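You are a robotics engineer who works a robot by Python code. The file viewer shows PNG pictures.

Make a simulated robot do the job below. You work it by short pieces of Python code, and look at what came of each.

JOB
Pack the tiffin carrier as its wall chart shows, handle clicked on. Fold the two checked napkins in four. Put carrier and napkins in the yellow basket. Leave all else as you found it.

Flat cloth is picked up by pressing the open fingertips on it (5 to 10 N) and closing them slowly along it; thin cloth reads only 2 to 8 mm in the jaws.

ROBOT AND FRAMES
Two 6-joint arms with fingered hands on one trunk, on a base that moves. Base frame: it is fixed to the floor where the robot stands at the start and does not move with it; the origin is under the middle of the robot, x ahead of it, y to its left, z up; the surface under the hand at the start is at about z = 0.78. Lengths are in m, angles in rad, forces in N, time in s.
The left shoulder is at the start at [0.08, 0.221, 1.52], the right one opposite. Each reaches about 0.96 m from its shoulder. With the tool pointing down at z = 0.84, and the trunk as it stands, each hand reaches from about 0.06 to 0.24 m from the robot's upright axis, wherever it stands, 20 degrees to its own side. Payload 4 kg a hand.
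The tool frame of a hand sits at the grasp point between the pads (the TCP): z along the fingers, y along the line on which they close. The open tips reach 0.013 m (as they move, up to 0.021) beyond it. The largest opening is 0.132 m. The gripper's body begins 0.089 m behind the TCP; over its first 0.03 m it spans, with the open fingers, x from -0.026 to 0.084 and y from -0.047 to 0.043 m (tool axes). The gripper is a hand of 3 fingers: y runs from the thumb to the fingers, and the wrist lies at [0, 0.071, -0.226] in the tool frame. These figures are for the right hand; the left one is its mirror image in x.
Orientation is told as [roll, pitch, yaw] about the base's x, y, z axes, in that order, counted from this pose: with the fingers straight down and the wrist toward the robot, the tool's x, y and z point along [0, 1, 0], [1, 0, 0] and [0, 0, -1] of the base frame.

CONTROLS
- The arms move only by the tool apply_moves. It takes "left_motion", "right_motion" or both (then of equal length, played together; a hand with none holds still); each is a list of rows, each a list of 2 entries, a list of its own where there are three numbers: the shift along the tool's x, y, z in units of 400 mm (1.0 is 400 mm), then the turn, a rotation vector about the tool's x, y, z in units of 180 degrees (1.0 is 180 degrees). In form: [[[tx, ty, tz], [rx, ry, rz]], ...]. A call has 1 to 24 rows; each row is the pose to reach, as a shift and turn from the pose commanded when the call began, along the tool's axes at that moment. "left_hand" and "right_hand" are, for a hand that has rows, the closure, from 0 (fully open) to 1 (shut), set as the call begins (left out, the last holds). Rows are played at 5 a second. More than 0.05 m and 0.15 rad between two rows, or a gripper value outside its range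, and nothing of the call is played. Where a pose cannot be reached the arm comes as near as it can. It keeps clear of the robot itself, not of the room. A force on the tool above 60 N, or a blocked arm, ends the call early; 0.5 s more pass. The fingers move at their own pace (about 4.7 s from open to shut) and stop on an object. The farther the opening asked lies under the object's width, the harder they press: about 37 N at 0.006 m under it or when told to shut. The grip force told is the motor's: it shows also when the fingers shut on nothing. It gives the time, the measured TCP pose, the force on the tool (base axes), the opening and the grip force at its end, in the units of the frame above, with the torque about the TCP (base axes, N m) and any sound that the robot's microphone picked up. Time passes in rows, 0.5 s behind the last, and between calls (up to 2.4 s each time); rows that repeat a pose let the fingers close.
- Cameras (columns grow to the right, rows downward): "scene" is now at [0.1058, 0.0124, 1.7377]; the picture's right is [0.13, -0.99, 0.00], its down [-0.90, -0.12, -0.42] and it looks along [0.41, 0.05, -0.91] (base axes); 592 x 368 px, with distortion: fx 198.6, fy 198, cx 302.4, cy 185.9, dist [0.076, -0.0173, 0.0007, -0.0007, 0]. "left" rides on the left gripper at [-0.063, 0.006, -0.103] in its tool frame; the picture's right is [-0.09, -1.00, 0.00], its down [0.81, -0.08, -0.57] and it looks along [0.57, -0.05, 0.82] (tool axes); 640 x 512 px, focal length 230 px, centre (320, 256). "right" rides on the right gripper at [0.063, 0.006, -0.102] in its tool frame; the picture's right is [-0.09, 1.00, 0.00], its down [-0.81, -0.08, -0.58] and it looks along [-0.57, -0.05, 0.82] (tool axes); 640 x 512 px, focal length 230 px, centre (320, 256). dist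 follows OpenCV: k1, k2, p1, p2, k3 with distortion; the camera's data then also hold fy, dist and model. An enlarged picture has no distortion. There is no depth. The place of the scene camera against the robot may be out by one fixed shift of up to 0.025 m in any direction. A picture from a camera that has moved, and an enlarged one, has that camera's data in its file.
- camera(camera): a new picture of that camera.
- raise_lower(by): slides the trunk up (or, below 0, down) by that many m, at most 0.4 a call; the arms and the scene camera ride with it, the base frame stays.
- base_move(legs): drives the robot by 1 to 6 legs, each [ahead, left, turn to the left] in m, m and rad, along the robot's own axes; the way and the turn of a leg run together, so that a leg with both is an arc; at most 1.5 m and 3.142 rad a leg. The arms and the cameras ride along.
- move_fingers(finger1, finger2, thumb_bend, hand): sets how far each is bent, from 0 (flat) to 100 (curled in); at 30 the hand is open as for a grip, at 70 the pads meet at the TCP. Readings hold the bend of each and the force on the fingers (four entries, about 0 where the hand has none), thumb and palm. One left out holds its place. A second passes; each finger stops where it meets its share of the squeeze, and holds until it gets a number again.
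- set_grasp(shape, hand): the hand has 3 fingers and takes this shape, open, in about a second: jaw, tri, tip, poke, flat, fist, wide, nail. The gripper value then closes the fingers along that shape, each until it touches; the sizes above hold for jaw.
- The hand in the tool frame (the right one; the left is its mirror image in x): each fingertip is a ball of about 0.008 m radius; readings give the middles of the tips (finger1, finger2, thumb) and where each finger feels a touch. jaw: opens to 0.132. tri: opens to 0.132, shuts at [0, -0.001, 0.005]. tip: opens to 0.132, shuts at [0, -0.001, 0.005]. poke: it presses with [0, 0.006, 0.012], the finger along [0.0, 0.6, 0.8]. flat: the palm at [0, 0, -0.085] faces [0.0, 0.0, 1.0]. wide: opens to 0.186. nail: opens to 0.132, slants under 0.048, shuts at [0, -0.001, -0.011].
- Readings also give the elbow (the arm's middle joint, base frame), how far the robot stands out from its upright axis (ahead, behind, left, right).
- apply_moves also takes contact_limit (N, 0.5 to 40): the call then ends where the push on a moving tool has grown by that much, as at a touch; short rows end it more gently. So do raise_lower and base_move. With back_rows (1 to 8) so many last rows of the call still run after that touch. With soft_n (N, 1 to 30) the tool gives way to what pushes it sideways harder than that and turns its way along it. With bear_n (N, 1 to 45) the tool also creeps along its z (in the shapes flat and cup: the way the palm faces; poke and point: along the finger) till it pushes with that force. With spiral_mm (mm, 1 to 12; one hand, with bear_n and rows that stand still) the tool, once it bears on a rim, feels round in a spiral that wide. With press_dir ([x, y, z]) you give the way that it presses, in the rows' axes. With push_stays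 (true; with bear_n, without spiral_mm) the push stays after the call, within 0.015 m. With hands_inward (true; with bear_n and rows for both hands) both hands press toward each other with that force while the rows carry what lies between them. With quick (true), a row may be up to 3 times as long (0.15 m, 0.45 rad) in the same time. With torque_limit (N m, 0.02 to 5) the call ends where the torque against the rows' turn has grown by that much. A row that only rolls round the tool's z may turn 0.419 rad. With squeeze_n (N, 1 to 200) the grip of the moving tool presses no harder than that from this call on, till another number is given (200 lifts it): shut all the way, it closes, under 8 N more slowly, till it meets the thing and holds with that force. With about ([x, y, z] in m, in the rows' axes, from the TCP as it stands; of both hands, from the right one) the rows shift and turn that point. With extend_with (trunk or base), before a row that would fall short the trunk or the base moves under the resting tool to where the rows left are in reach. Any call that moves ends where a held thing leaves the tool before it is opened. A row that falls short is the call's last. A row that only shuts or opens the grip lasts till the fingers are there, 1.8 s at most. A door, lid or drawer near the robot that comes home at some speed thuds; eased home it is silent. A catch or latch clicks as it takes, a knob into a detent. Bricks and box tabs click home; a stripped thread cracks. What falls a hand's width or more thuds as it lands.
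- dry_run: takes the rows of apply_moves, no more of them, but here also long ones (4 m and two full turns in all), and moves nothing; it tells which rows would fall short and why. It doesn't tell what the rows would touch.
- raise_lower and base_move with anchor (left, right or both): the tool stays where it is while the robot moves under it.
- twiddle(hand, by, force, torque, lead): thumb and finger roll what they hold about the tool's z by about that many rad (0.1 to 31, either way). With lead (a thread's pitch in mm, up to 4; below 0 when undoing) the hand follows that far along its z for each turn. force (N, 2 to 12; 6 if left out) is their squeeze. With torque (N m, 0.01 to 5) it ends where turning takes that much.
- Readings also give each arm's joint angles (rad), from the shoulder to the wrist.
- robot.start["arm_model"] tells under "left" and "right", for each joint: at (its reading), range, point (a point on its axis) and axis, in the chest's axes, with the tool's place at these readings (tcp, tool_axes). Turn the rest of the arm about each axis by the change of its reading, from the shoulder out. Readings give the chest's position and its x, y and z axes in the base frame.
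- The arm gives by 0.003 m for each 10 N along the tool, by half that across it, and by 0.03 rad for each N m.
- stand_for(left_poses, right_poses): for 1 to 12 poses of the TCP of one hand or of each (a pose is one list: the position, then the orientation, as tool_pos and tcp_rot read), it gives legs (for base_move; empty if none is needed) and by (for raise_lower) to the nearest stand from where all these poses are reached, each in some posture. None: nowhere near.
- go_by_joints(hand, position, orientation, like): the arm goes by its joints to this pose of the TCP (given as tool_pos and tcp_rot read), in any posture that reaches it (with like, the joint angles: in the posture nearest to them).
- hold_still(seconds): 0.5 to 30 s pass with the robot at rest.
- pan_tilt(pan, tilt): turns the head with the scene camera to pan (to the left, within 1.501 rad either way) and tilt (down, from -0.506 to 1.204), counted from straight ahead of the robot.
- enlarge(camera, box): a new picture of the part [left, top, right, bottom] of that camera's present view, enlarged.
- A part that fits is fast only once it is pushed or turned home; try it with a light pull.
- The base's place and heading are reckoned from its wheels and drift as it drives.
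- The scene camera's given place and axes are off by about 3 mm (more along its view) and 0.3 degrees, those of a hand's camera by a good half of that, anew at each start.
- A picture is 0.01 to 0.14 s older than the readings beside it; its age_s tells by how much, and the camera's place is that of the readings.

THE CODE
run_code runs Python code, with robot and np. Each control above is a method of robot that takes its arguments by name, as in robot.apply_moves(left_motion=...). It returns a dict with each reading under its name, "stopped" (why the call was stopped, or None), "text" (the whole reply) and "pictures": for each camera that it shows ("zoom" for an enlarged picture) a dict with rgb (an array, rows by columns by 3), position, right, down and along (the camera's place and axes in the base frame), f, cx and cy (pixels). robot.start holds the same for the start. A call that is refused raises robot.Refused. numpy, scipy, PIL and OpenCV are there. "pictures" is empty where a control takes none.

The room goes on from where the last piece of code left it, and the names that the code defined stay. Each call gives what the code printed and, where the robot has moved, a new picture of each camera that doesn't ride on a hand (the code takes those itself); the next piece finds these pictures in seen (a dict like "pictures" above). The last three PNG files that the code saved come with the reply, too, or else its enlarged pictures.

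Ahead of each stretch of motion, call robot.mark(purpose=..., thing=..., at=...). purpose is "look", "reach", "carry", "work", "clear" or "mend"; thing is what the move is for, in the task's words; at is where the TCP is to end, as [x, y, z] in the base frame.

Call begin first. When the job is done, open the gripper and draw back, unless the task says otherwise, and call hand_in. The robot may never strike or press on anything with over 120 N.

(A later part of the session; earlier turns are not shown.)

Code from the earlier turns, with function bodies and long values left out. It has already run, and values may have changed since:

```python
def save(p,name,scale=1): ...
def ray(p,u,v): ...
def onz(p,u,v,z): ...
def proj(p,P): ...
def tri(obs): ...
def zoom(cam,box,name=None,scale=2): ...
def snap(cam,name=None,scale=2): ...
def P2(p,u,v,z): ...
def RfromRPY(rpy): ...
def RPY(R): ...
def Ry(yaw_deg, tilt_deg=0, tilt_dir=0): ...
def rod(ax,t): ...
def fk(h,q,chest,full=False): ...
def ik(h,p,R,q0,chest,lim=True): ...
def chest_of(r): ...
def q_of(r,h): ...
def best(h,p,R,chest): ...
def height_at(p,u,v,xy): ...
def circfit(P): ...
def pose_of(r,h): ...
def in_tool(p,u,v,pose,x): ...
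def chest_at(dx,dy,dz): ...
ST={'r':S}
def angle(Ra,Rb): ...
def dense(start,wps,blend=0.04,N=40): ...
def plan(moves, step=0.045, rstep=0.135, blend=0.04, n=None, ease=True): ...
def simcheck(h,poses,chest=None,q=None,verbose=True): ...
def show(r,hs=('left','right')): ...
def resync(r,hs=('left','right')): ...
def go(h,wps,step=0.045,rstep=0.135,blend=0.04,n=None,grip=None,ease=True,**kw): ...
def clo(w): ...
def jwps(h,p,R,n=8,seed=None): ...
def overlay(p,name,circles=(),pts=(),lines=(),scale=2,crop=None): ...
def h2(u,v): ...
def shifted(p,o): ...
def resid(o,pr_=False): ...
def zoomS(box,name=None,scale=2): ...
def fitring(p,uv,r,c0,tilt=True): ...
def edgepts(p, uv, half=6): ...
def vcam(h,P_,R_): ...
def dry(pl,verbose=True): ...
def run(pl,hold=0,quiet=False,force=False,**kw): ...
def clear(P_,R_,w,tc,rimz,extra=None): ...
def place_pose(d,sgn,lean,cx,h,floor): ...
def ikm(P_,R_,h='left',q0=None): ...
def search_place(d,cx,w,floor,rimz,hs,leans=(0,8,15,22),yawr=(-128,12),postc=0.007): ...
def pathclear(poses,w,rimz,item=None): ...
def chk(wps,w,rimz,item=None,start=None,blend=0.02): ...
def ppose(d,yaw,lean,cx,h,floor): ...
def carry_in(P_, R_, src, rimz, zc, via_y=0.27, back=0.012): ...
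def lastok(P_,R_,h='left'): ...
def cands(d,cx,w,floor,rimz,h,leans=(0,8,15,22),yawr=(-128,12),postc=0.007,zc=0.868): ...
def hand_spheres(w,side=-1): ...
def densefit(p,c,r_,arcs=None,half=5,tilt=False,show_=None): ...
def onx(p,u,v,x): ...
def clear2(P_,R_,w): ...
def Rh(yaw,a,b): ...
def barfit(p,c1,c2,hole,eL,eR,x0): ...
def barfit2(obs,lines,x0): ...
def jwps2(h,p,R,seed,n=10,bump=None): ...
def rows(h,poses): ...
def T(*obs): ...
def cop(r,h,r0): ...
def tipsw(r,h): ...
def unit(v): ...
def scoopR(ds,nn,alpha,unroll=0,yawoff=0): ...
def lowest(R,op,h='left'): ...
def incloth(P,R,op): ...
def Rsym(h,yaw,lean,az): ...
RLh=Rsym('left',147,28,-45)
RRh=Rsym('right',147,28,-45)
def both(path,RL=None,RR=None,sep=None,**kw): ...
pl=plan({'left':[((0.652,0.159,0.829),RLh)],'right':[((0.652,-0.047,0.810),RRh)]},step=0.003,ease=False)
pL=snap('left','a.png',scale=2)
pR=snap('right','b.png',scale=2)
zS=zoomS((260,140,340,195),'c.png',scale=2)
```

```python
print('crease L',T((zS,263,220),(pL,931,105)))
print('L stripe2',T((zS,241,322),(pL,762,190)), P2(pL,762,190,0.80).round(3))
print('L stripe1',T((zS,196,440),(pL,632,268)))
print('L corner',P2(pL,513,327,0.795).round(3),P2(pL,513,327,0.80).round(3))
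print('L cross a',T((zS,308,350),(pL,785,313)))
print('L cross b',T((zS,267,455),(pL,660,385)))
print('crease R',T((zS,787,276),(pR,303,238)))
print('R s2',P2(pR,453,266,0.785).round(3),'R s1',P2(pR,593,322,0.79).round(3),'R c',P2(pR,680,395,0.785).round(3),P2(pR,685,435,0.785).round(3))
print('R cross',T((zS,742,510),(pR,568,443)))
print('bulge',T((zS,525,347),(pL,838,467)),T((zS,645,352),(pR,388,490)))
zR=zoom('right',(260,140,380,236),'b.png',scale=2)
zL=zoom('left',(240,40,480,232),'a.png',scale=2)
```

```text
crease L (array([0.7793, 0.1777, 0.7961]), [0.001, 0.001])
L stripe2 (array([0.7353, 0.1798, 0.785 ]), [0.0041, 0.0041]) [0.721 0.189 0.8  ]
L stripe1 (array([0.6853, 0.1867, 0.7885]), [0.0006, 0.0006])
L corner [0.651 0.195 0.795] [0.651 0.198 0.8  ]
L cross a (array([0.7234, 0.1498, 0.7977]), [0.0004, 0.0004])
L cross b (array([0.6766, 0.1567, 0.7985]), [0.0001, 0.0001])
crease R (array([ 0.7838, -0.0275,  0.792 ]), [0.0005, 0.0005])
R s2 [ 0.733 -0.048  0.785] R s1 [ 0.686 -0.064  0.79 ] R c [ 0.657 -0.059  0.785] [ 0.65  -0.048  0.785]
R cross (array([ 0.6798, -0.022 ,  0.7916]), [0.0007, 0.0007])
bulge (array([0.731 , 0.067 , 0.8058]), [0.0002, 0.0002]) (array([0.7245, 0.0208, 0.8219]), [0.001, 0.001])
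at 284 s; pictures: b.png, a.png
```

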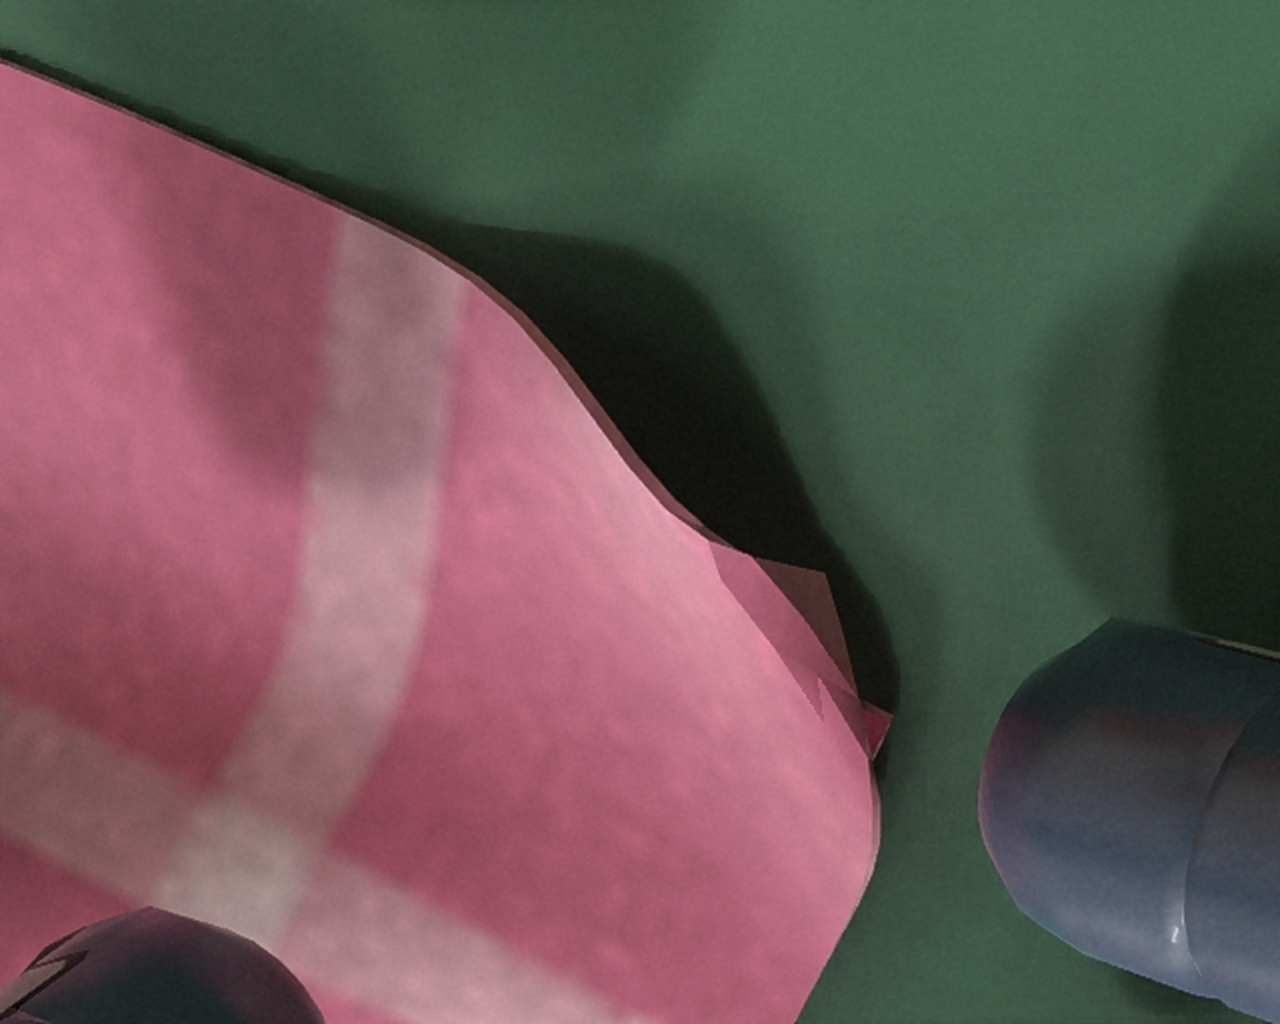

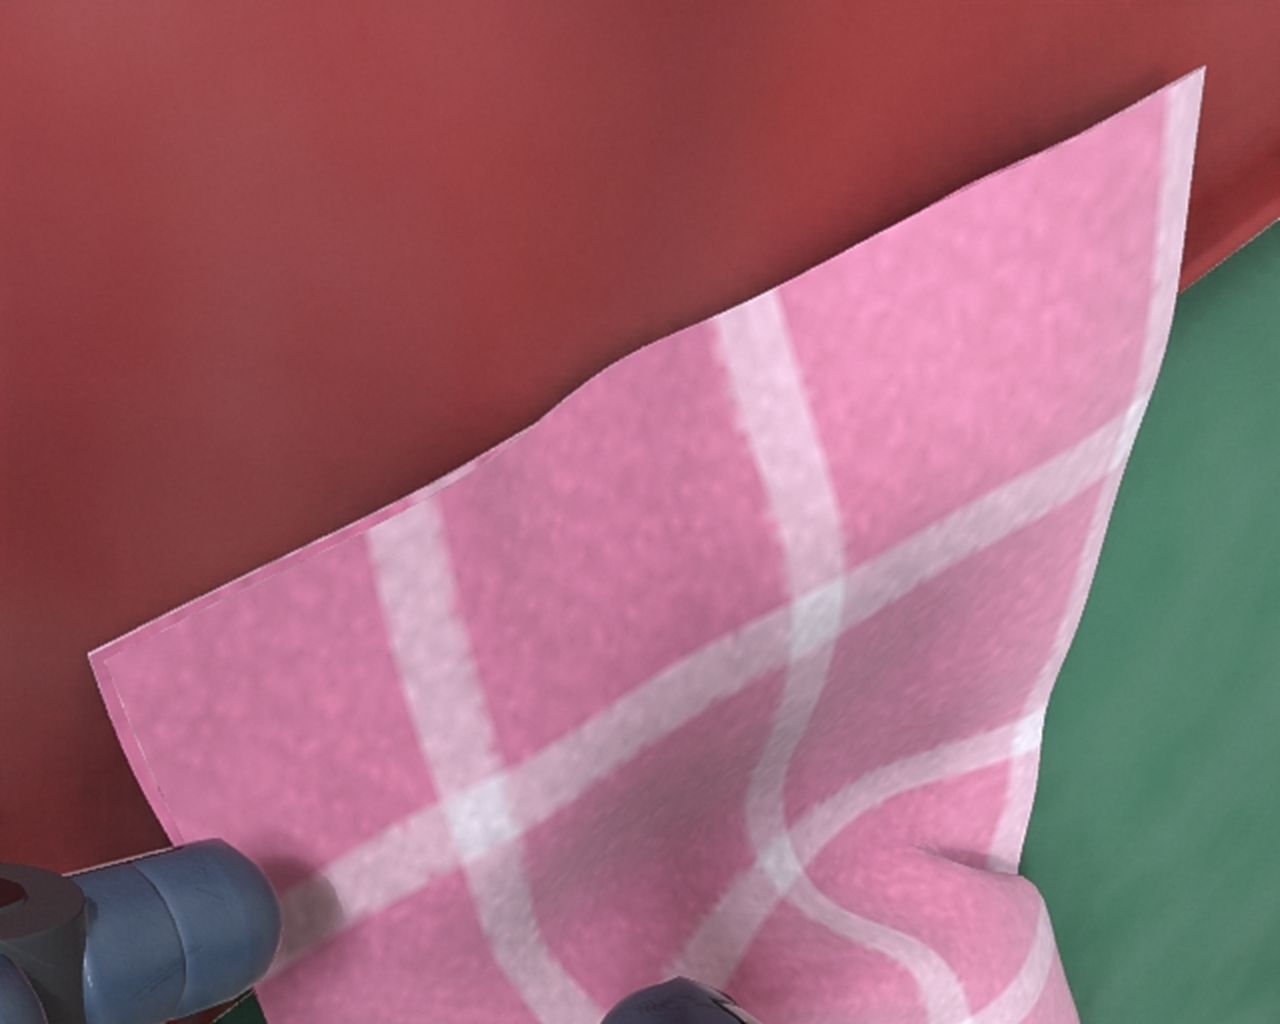

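```python
resync(ST['r'])
RLs=Ry(88,12,-92)
tf=np.array([0.752,-0.014,0.797])
PRp=tf-RRh@np.array([0,0.0245,0.005])
print(PRp)
robot.mark(purpose='reach',thing='left end of the half-folded pink napkin; right fingers pin the other end',at=[0.722,0.172,0.835])
pl=plan({'left':[((0.665,0.165,0.855),Ry(135,24,-55)),((0.722,0.172,0.84),RLs)],
         'right':[((0.69,-0.035,0.845),RRh),(PRp+[0,0,0.012],RRh),(PRp,RRh)]},step=0.03,rstep=0.12,blend=0.02)
for h in pl: simcheck(h,pl[h])
r=run(pl,left_hand=clo(0.052))
pL=snap('left');pR=snap('right','b.png',scale=2)
zL=zoom('left',(170,100,470,340),'a.png',scale=2)
zS=zoomS((260,140,340,195),'c.png',scale=2)
```

```text
[ 0.7689 -0.0043  0.8127]
left rows 10 err 0.0000 margin 0.45 jump 0.14 q [ 0.2   0.58  0.68  0.87 -1.56  1.18] worst [0.72 0.17 0.84] [ 0.2   0.58  0.68  0.87 -1.56  1.18]
right rows 10 err 0.0002 margin 0.74 jump 0.20 q [-0.32  0.39  0.78  1.54 -0.29  1.58] worst [ 0.77 -0.    0.81] [-0.32  0.39  0.78  1.54 -0.29  1.58]
left pos [0.7217 0.1716 0.8404] rot [ 0.  12.2 87.8] F [-0.1, 0.7, 0.4] T [-0.06, -0.01, 0.01] open 0.0525 grip 0.0 ff [0.0, 0.0, 0.0, 0.1, 0.0, 0.0] err [-0.0003 -0.0004  0.0004] 0.005
right pos [ 0.7693 -0.0043  0.8131] rot [  -6.2   27.3 -148.4] F [1.0, -1.2, 0.3] T [0.05, 0.2, 0.19] open 0.0328 grip 0.1 ff [0.0, 0.0, 0.1, 0.0, 0.0, 0.1] err [ 0.0004 -0.      0.0004] 0.003
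t 287.7 stopped None ["left joints allow a turn about the tool's z of: [0.524, -1.571]", "right joints allow a turn about the tool's z of: [0.175, -1.222]"] chest z 1.4802
at 288 s; pictures: scene, b.png, a.png, c.png
```

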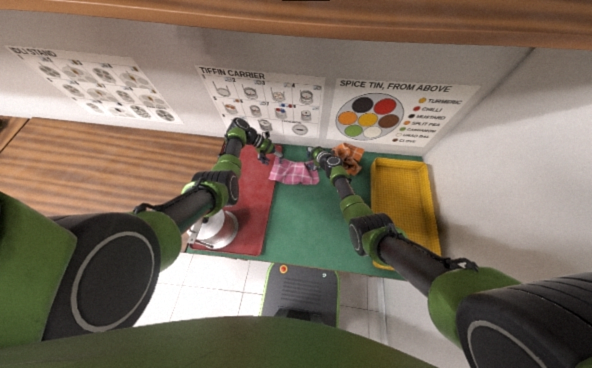

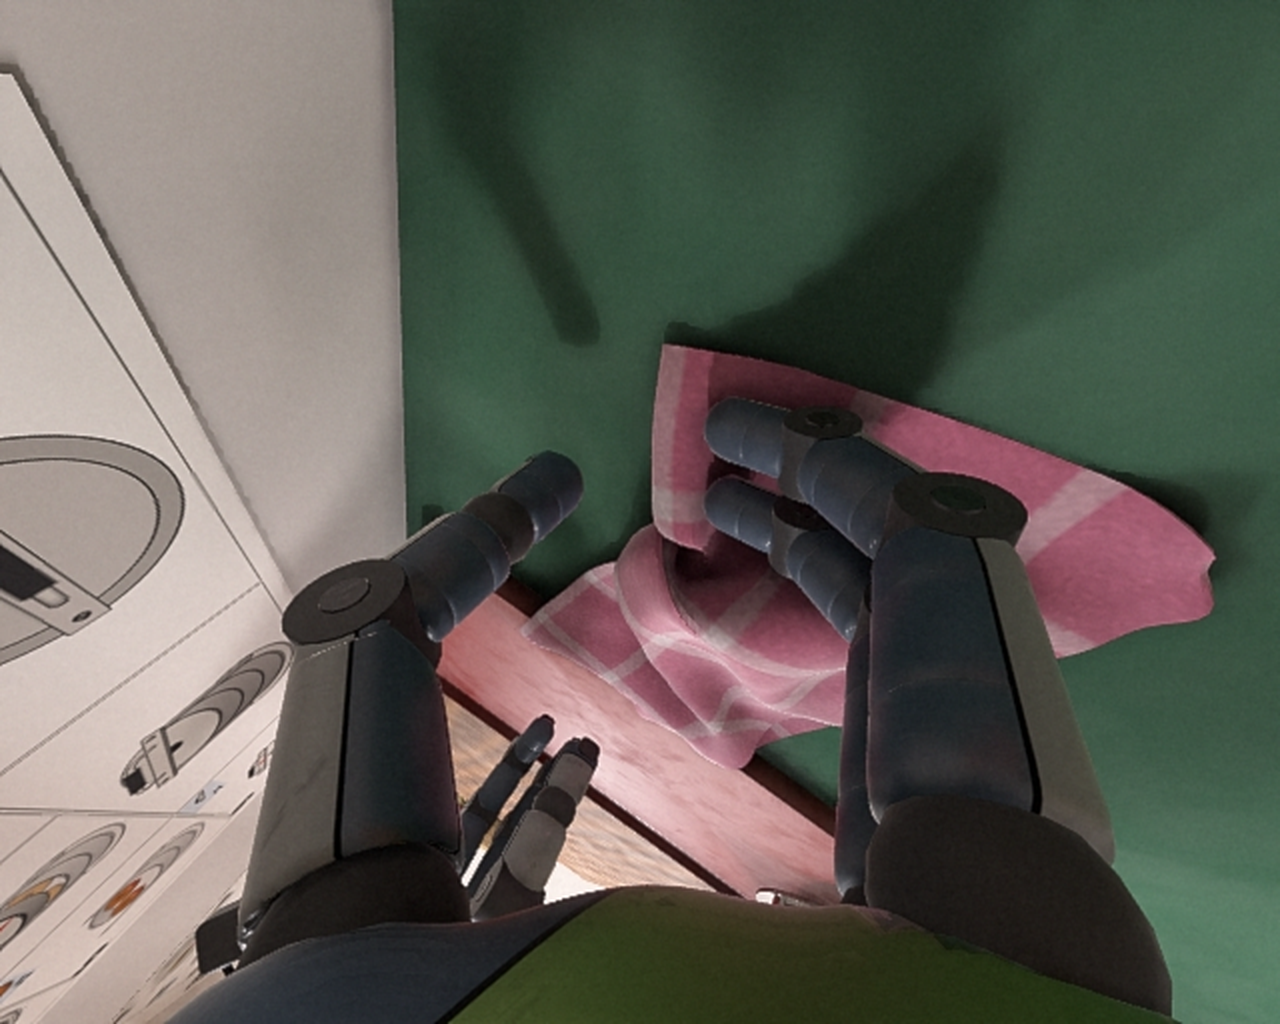

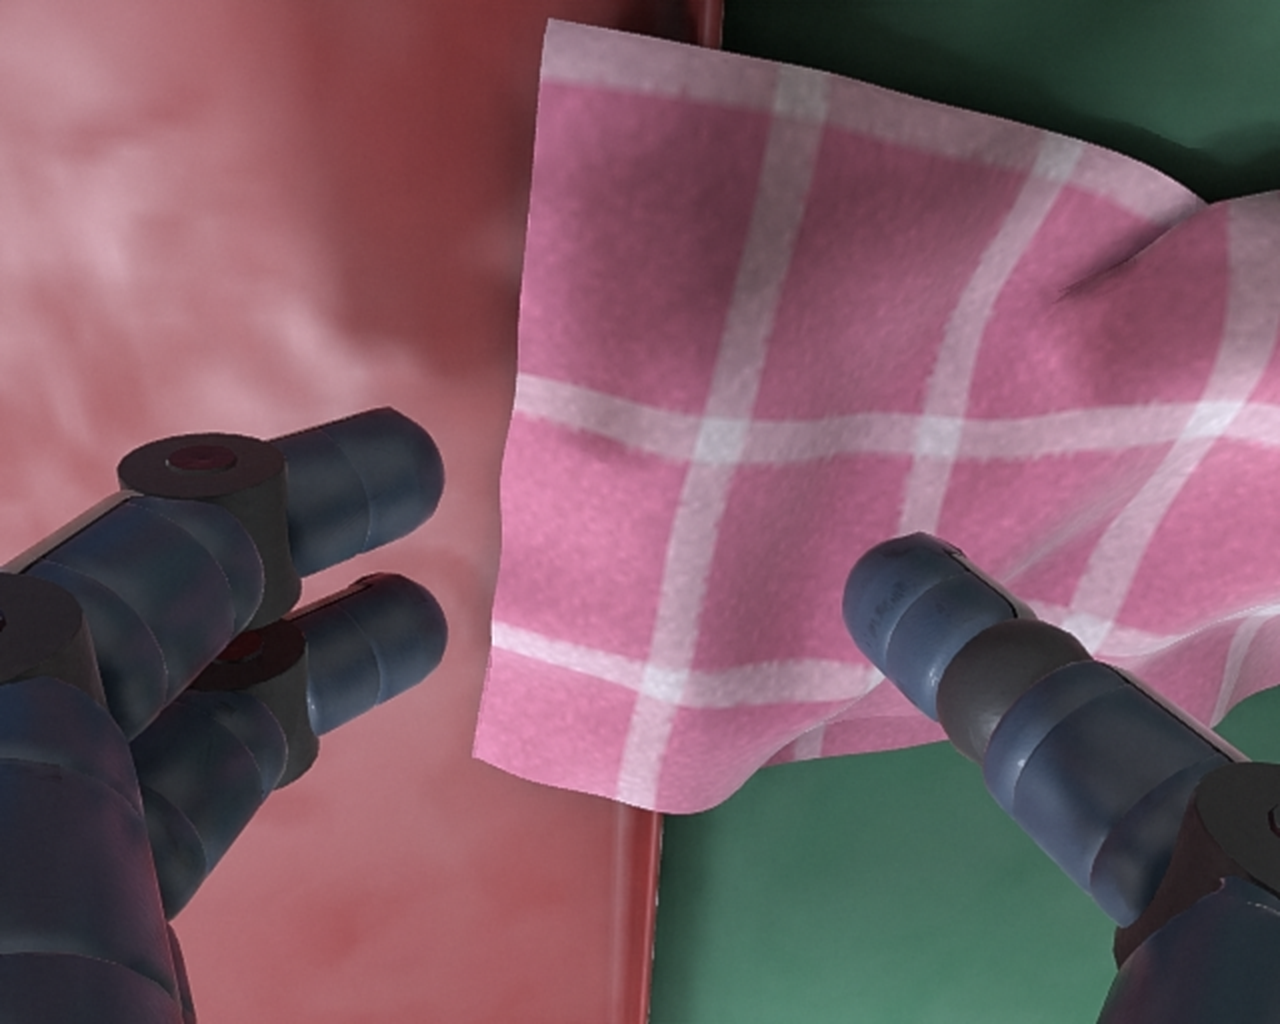

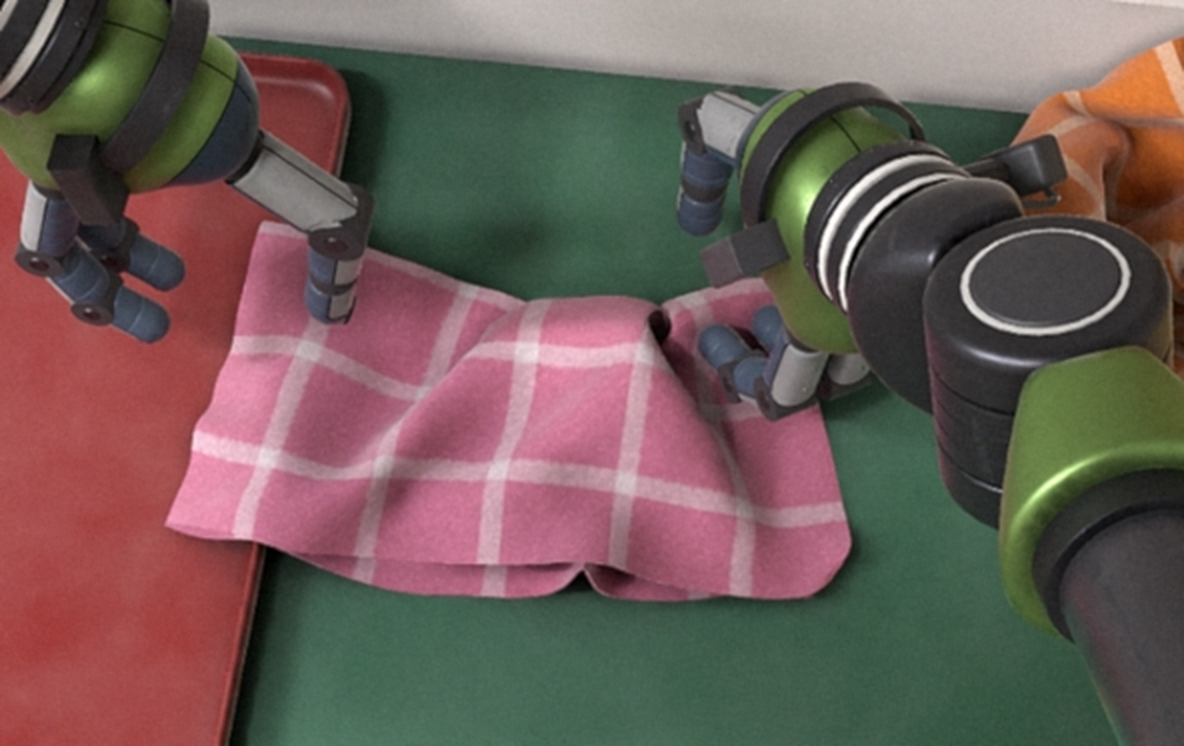

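```python
print('crease',T((zS,263,222),(zL,550,20)))
print('s2',T((zS,233,345),(zL,516,392)))
print('s1',T((zS,194,441),(zL,493,633)))
print('corner',T((zS,165,526),(zL,473,756)))
print('cross a',T((zS,310,350),(zL,722,440)))
print('cross b',T((zS,267,457),(zL,667,685)))
print('cross c',T((zS,425,393),(zL,938,438)))
print('rim',P2(zL,655,830,0.797).round(4),P2(zL,710,25,0.797).round(4))
```

```text
crease (array([0.7786, 0.1771, 0.7985]), [0.0004, 0.0004])
s2 (array([0.7286, 0.1808, 0.7876]), [0.0003, 0.0003])
s1 (array([0.6843, 0.1864, 0.7897]), [0.0008, 0.0008])
corner (array([0.6503, 0.1912, 0.7838]), [0.0011, 0.0011])
cross a (array([0.7242, 0.149 , 0.7983]), [0.0, 0.0])
cross b (array([0.6764, 0.1556, 0.7993]), [0.0009, 0.0009])
cross c (array([0.7181, 0.1043, 0.7865]), [0.0002, 0.0002])
rim [0.6368 0.1538 0.797 ] [0.7792 0.1563 0.797 ]
at 288 s; pictures: none, as the robot has not moved
```

```python
r0=ST['r']
RL0=Ry(86,1.5,86)
robot.mark(purpose='reach',thing='left end of the half-folded pink napkin',at=[0.722,0.171,0.80])
pl=plan({'left':[((0.722,0.171,0.815),RL0),((0.722,0.171,0.7995),RL0)],'right':[(PRp+[0,0,-0.003],RRh),(PRp+[0,0,-0.006],RRh)]},step=0.012,blend=0.005)
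r=run(pl)
print(np.round(tipsw(r,'left'),4),np.round(tipsw(r,'right'),4))
zL=zoom('left',(170,100,470,340),'a.png',scale=2)
zS=zoomS((260,145,310,180),'c.png',scale=2)
zR=zoom('right',(230,280,410,424),'b.png',scale=2)
```

```text
left pos [0.7221 0.1705 0.8006] rot [-0.1 -1.4 85.9] F [-0.4, 0.5, 0.8] T [-0.04, -0.05, 0.01] open 0.0525 grip 0.0 ff [0.0, 0.0, 0.1, 0.0, 0.0, 0.0] err [ 0.0001 -0.0005  0.0011] 0.004
right pos [ 0.7692 -0.0041  0.8074] rot [  -6.2   27.3 -148.4] F [1.0, -0.8, 0.1] T [0.01, 0.18, 0.17] open 0.0328 grip 0.1 ff [0.0, 0.0, 0.1, 0.0, 0.0, 0.0] err [0.0003 0.0002 0.0007] 0.003
t 290.1 stopped None ["left joints allow a turn about the tool's z of: [0.349, -1.396]", "right joints allow a turn about the tool's z of: [0.175, -1.047]"] chest z 1.4802
[[0.7365 0.2026 0.7966]
 [0.7125 0.2055 0.7956]
 [0.7191 0.1357 0.7957]] [[ 0.7594 -0.0227  0.7908]
 [ 0.7456 -0.0044  0.7932]
 [ 0.7893  0.0089  0.8146]]
at 290 s; pictures: scene, a.png, c.png, b.png
```

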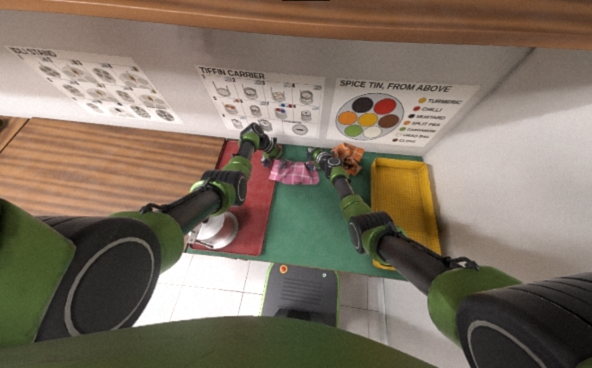

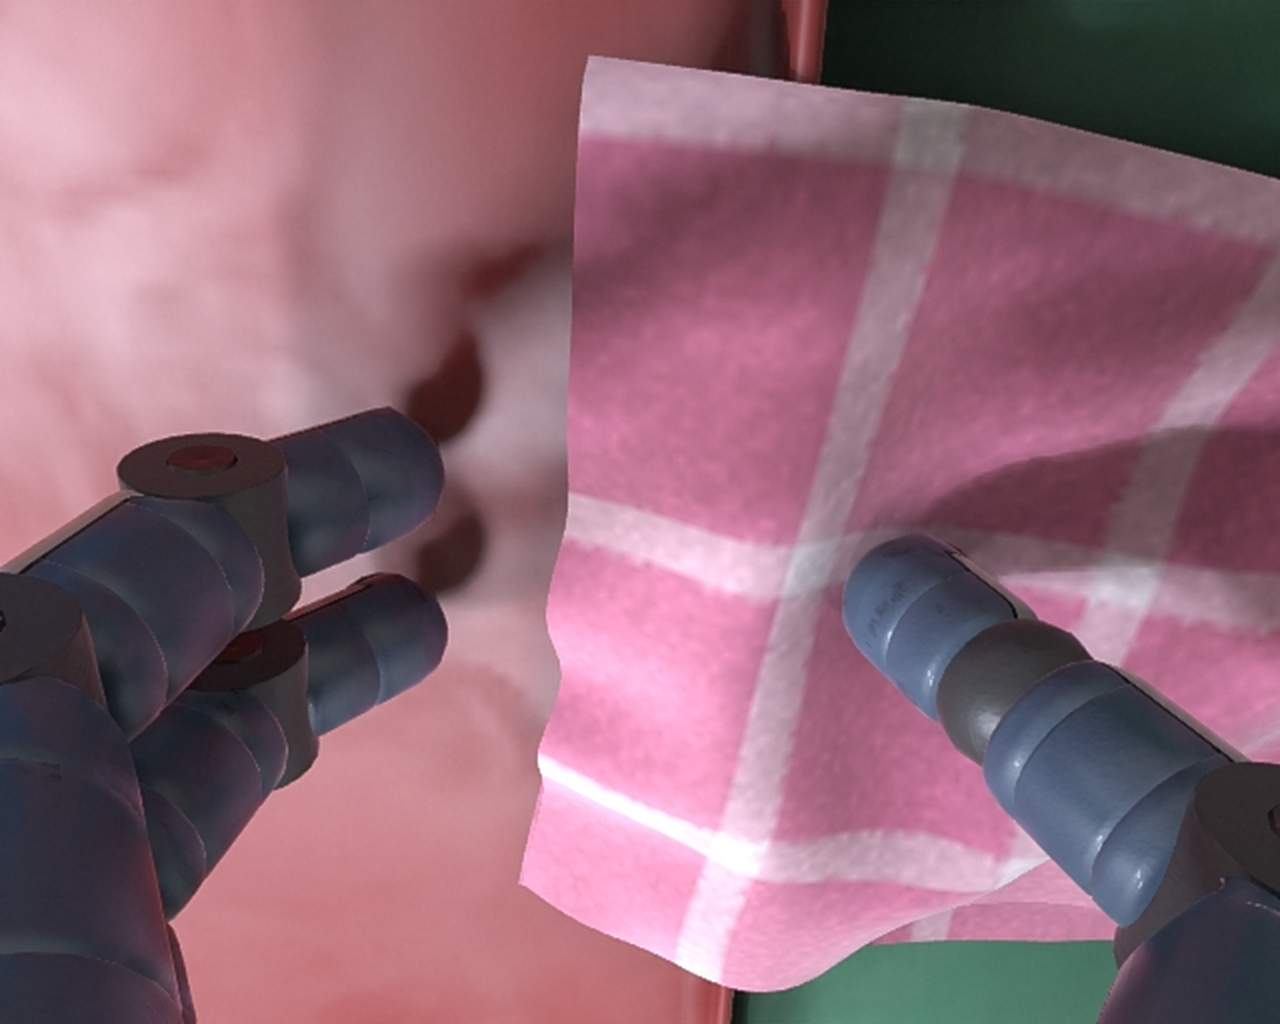

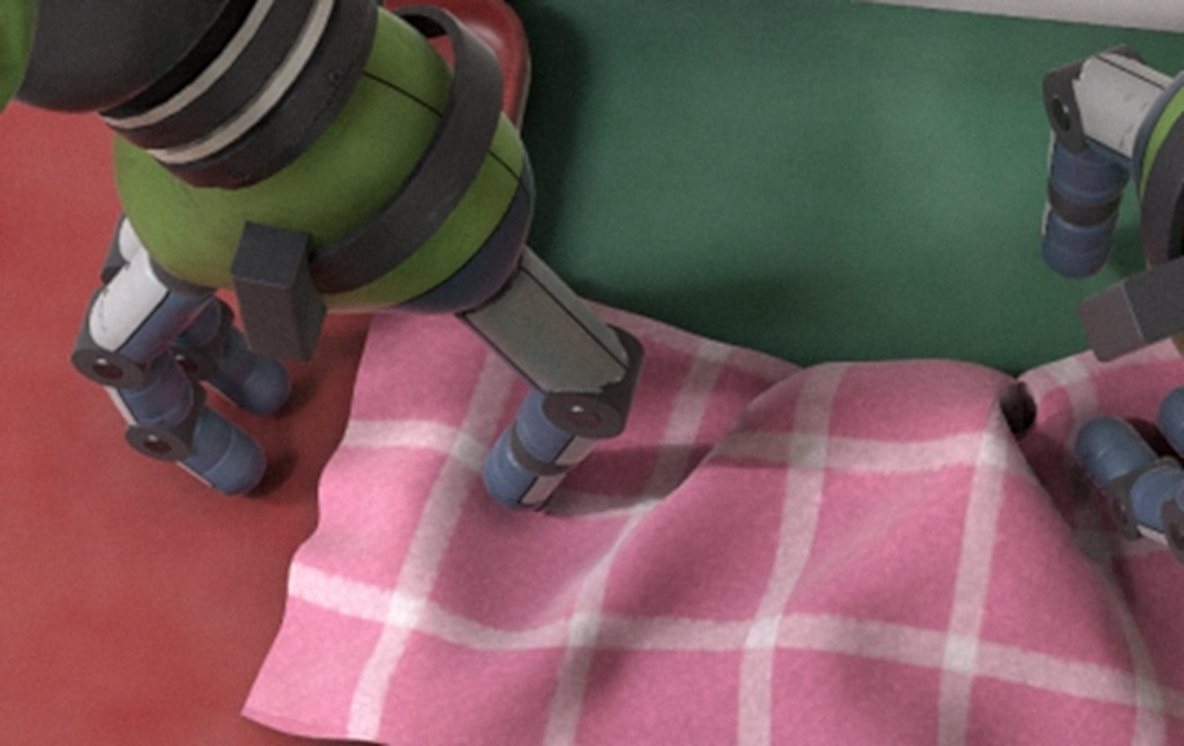

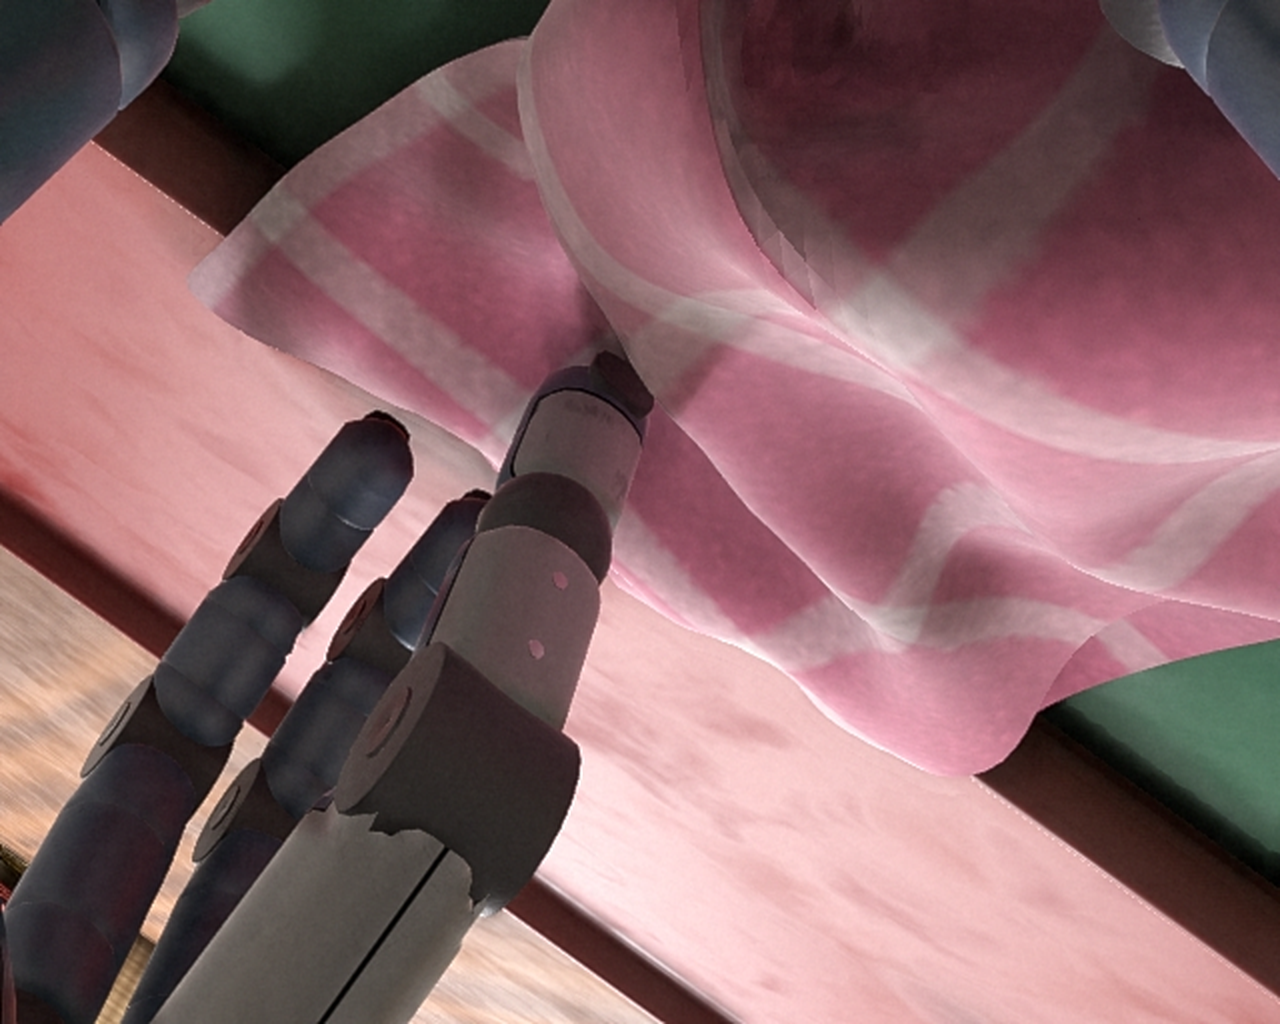

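```python
print('s2',T((zS,343,434),(zL,566,517)))
print('s1',T((zS,291,578),(zL,541,765)))
print('corner',T((zS,243,712),(zL,520,883)))
print('cross a',T((zS,465,450),(zL,820,567)))
print('cross b',T((zS,403,608),(zL,737,852)))
print('crease',T((zR,188,285),(zL,590,57)))
zL2=zoom('left',(240,170,360,266),'a.png',scale=2)
```

```text
s2 (array([0.7277, 0.1807, 0.7898]), [0.0006, 0.0006])
s1 (array([0.6863, 0.1853, 0.7903]), [0.0006, 0.0006])
corner (array([0.6525, 0.1911, 0.7834]), [0.0008, 0.0008])
cross a (array([0.7244, 0.1489, 0.7952]), [0.001, 0.001])
cross b (array([0.6776, 0.1553, 0.7986]), [0.0006, 0.0006])
crease (array([0.7783, 0.1762, 0.7977]), [0.0001, 0.0001])
at 290 s; pictures: a.png
```

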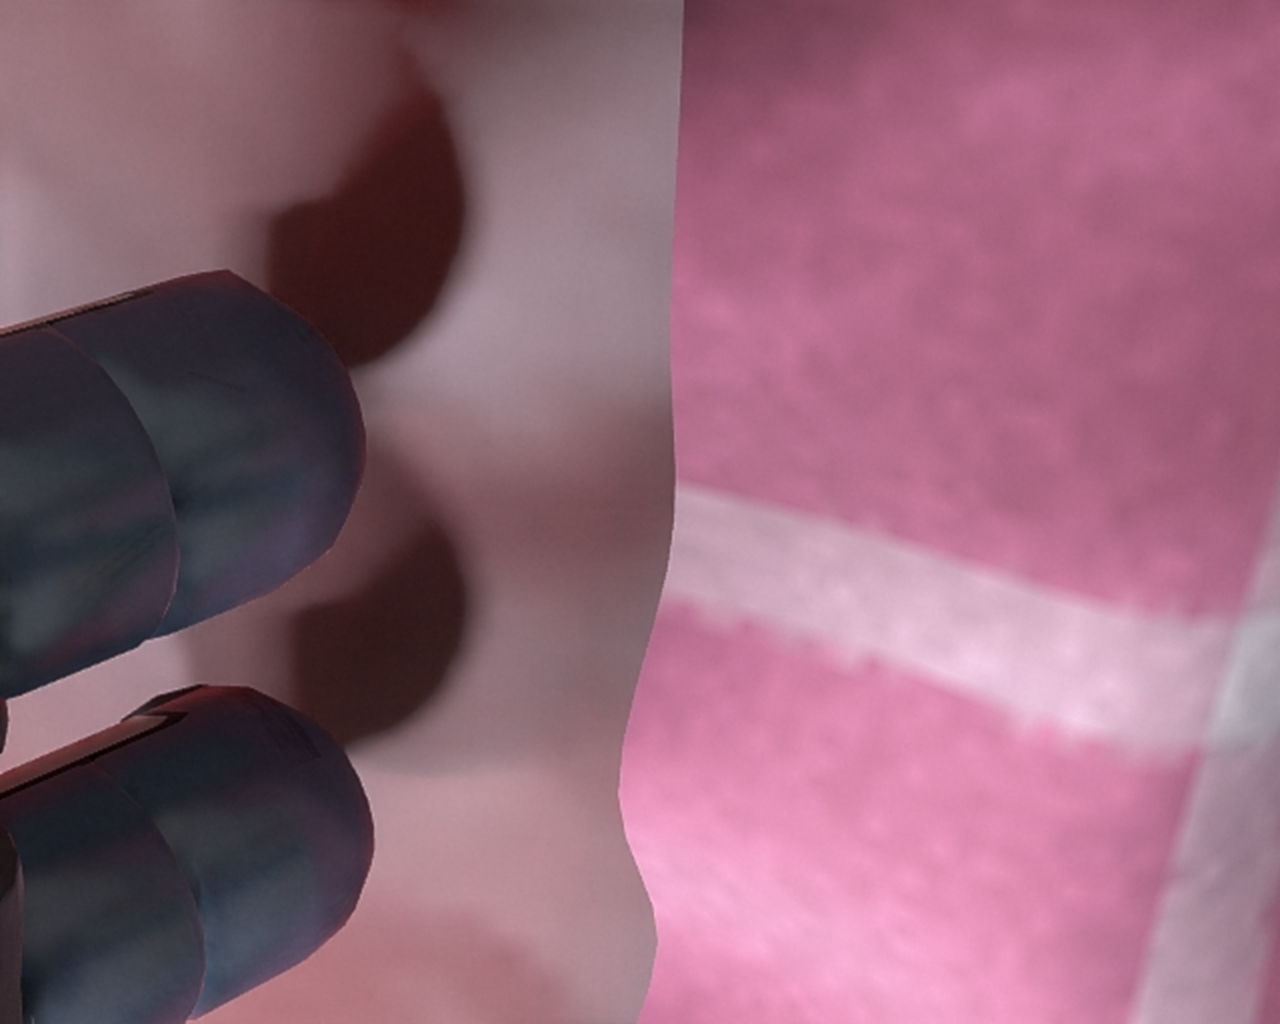

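```python
resync(ST['r'],['left'])
RL0=Ry(86,4,86)
r=go('left',[((0.722,0.175,0.7975),RL0)],step=0.003,ease=False,hold=1,contact_limit=6)
print(np.round(tipsw(r,'left'),4),r.get('left_touch'))
zL=zoom('left',(170,100,470,340),'a.png',scale=2)
zS=zoomS((260,145,310,180),'c.png',scale=2)
```

```text
left pos [0.7221 0.1743 0.7976] rot [ 0.  -3.9 85.9] F [-0.1, -0.1, 1.6] T [-0.07, 0.0, 0.0] open 0.0528 grip 0.0 ff [0.1, 0.0, 0.0, 0.0, 0.0, 0.1] err [ 0.0001 -0.0007  0.0001] 0.003
t 290.9 stopped None ["left joints allow a turn about the tool's z of: [0.349, -1.396]"] chest z 1.4802
[[0.7365 0.2065 0.795 ]
 [0.7125 0.2095 0.7941]
 [0.7191 0.1398 0.7911]] None
at 291 s; pictures: scene, a.png, c.png
```

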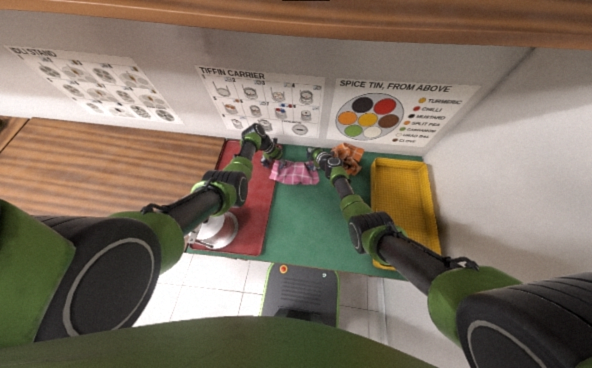

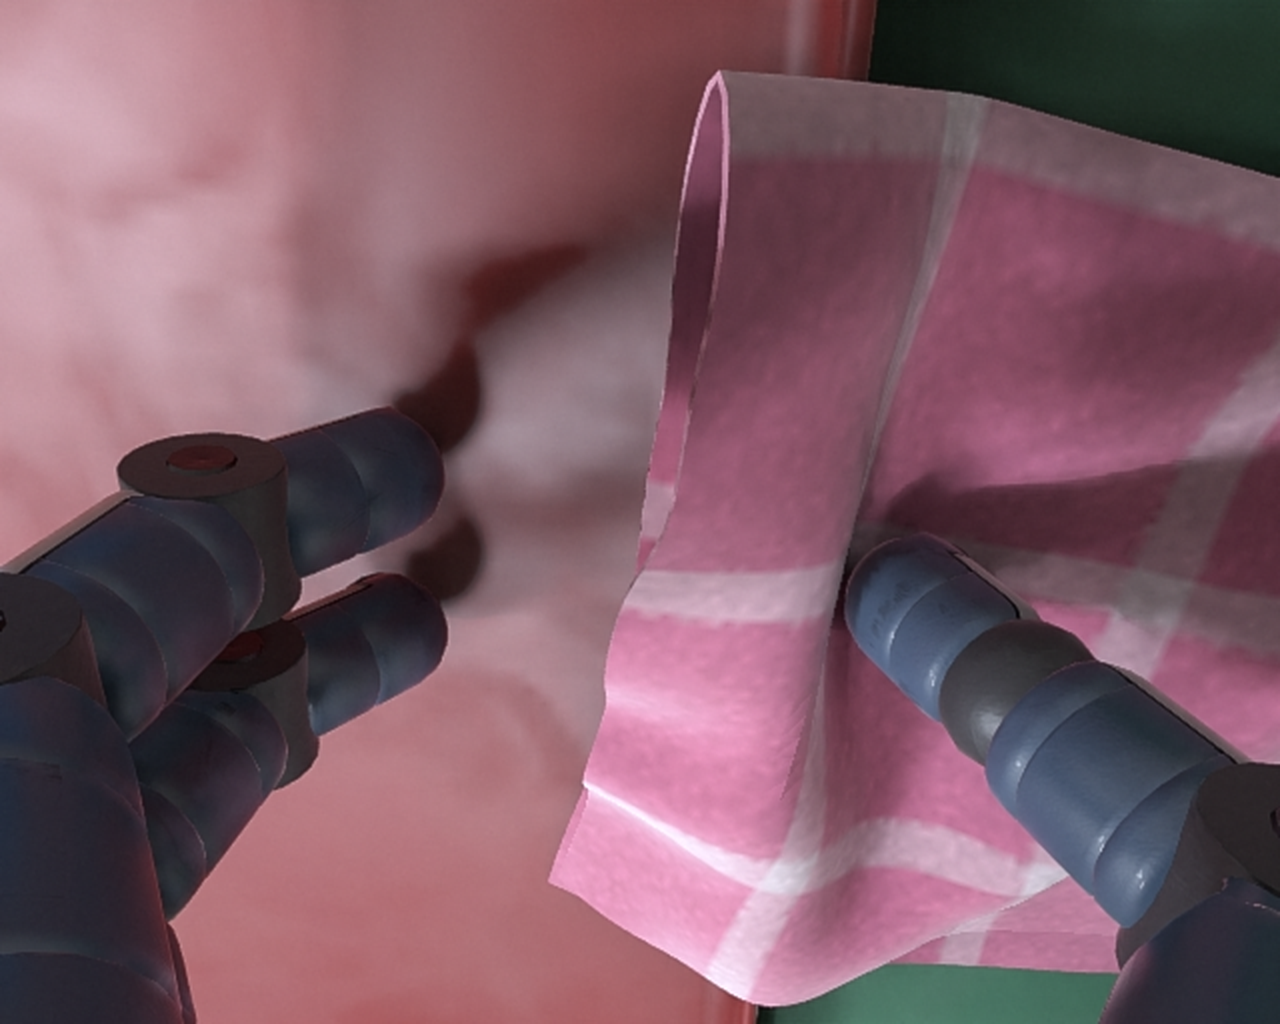

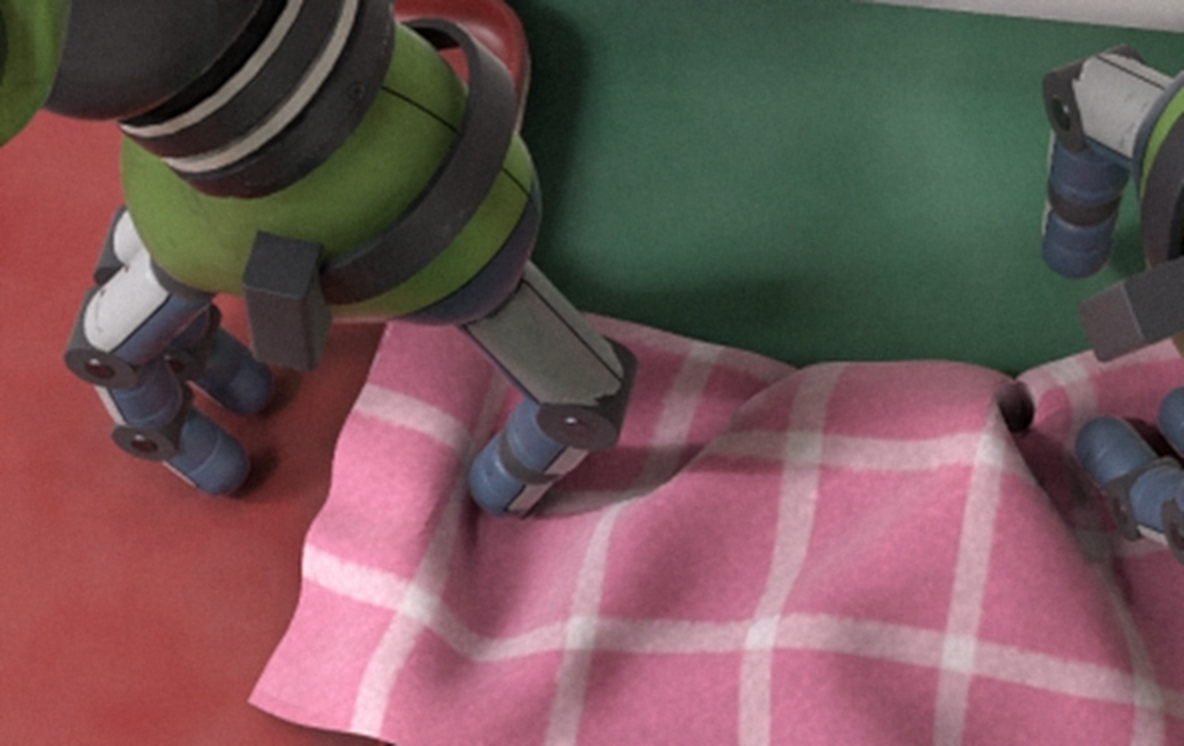

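```python
print('s2 top',T((zS,360,398),(zL,632,595)))
print('s1',T((zS,304,563),(zL,586,786)))
for z in (0.792,0.796,0.80,0.804,0.808): print(z,P2(zL,645,508,z).round(4),P2(zL,718,72,z).round(4))
zL2=zoom('left',(270,170,390,266),'a.png',scale=2)
zR=zoom('right',(230,280,410,424),'b.png',scale=2)
```

```text
s2 top (array([0.7285, 0.1748, 0.8066]), [0.0002, 0.0002])
s1 (array([0.6885, 0.182 , 0.7943]), [0.0005, 0.0005])
0.792 [0.7321 0.1742 0.792 ] [0.7775 0.1684 0.792 ]
0.796 [0.734 0.174 0.796] [0.7778 0.1684 0.796 ]
0.8 [0.736  0.1737 0.8   ] [0.7781 0.1684 0.8   ]
0.804 [0.7379 0.1735 0.804 ] [0.7783 0.1684 0.804 ]
0.808 [0.7398 0.1733 0.808 ] [0.7786 0.1684 0.808 ]
at 291 s; pictures: a.png, b.png
```

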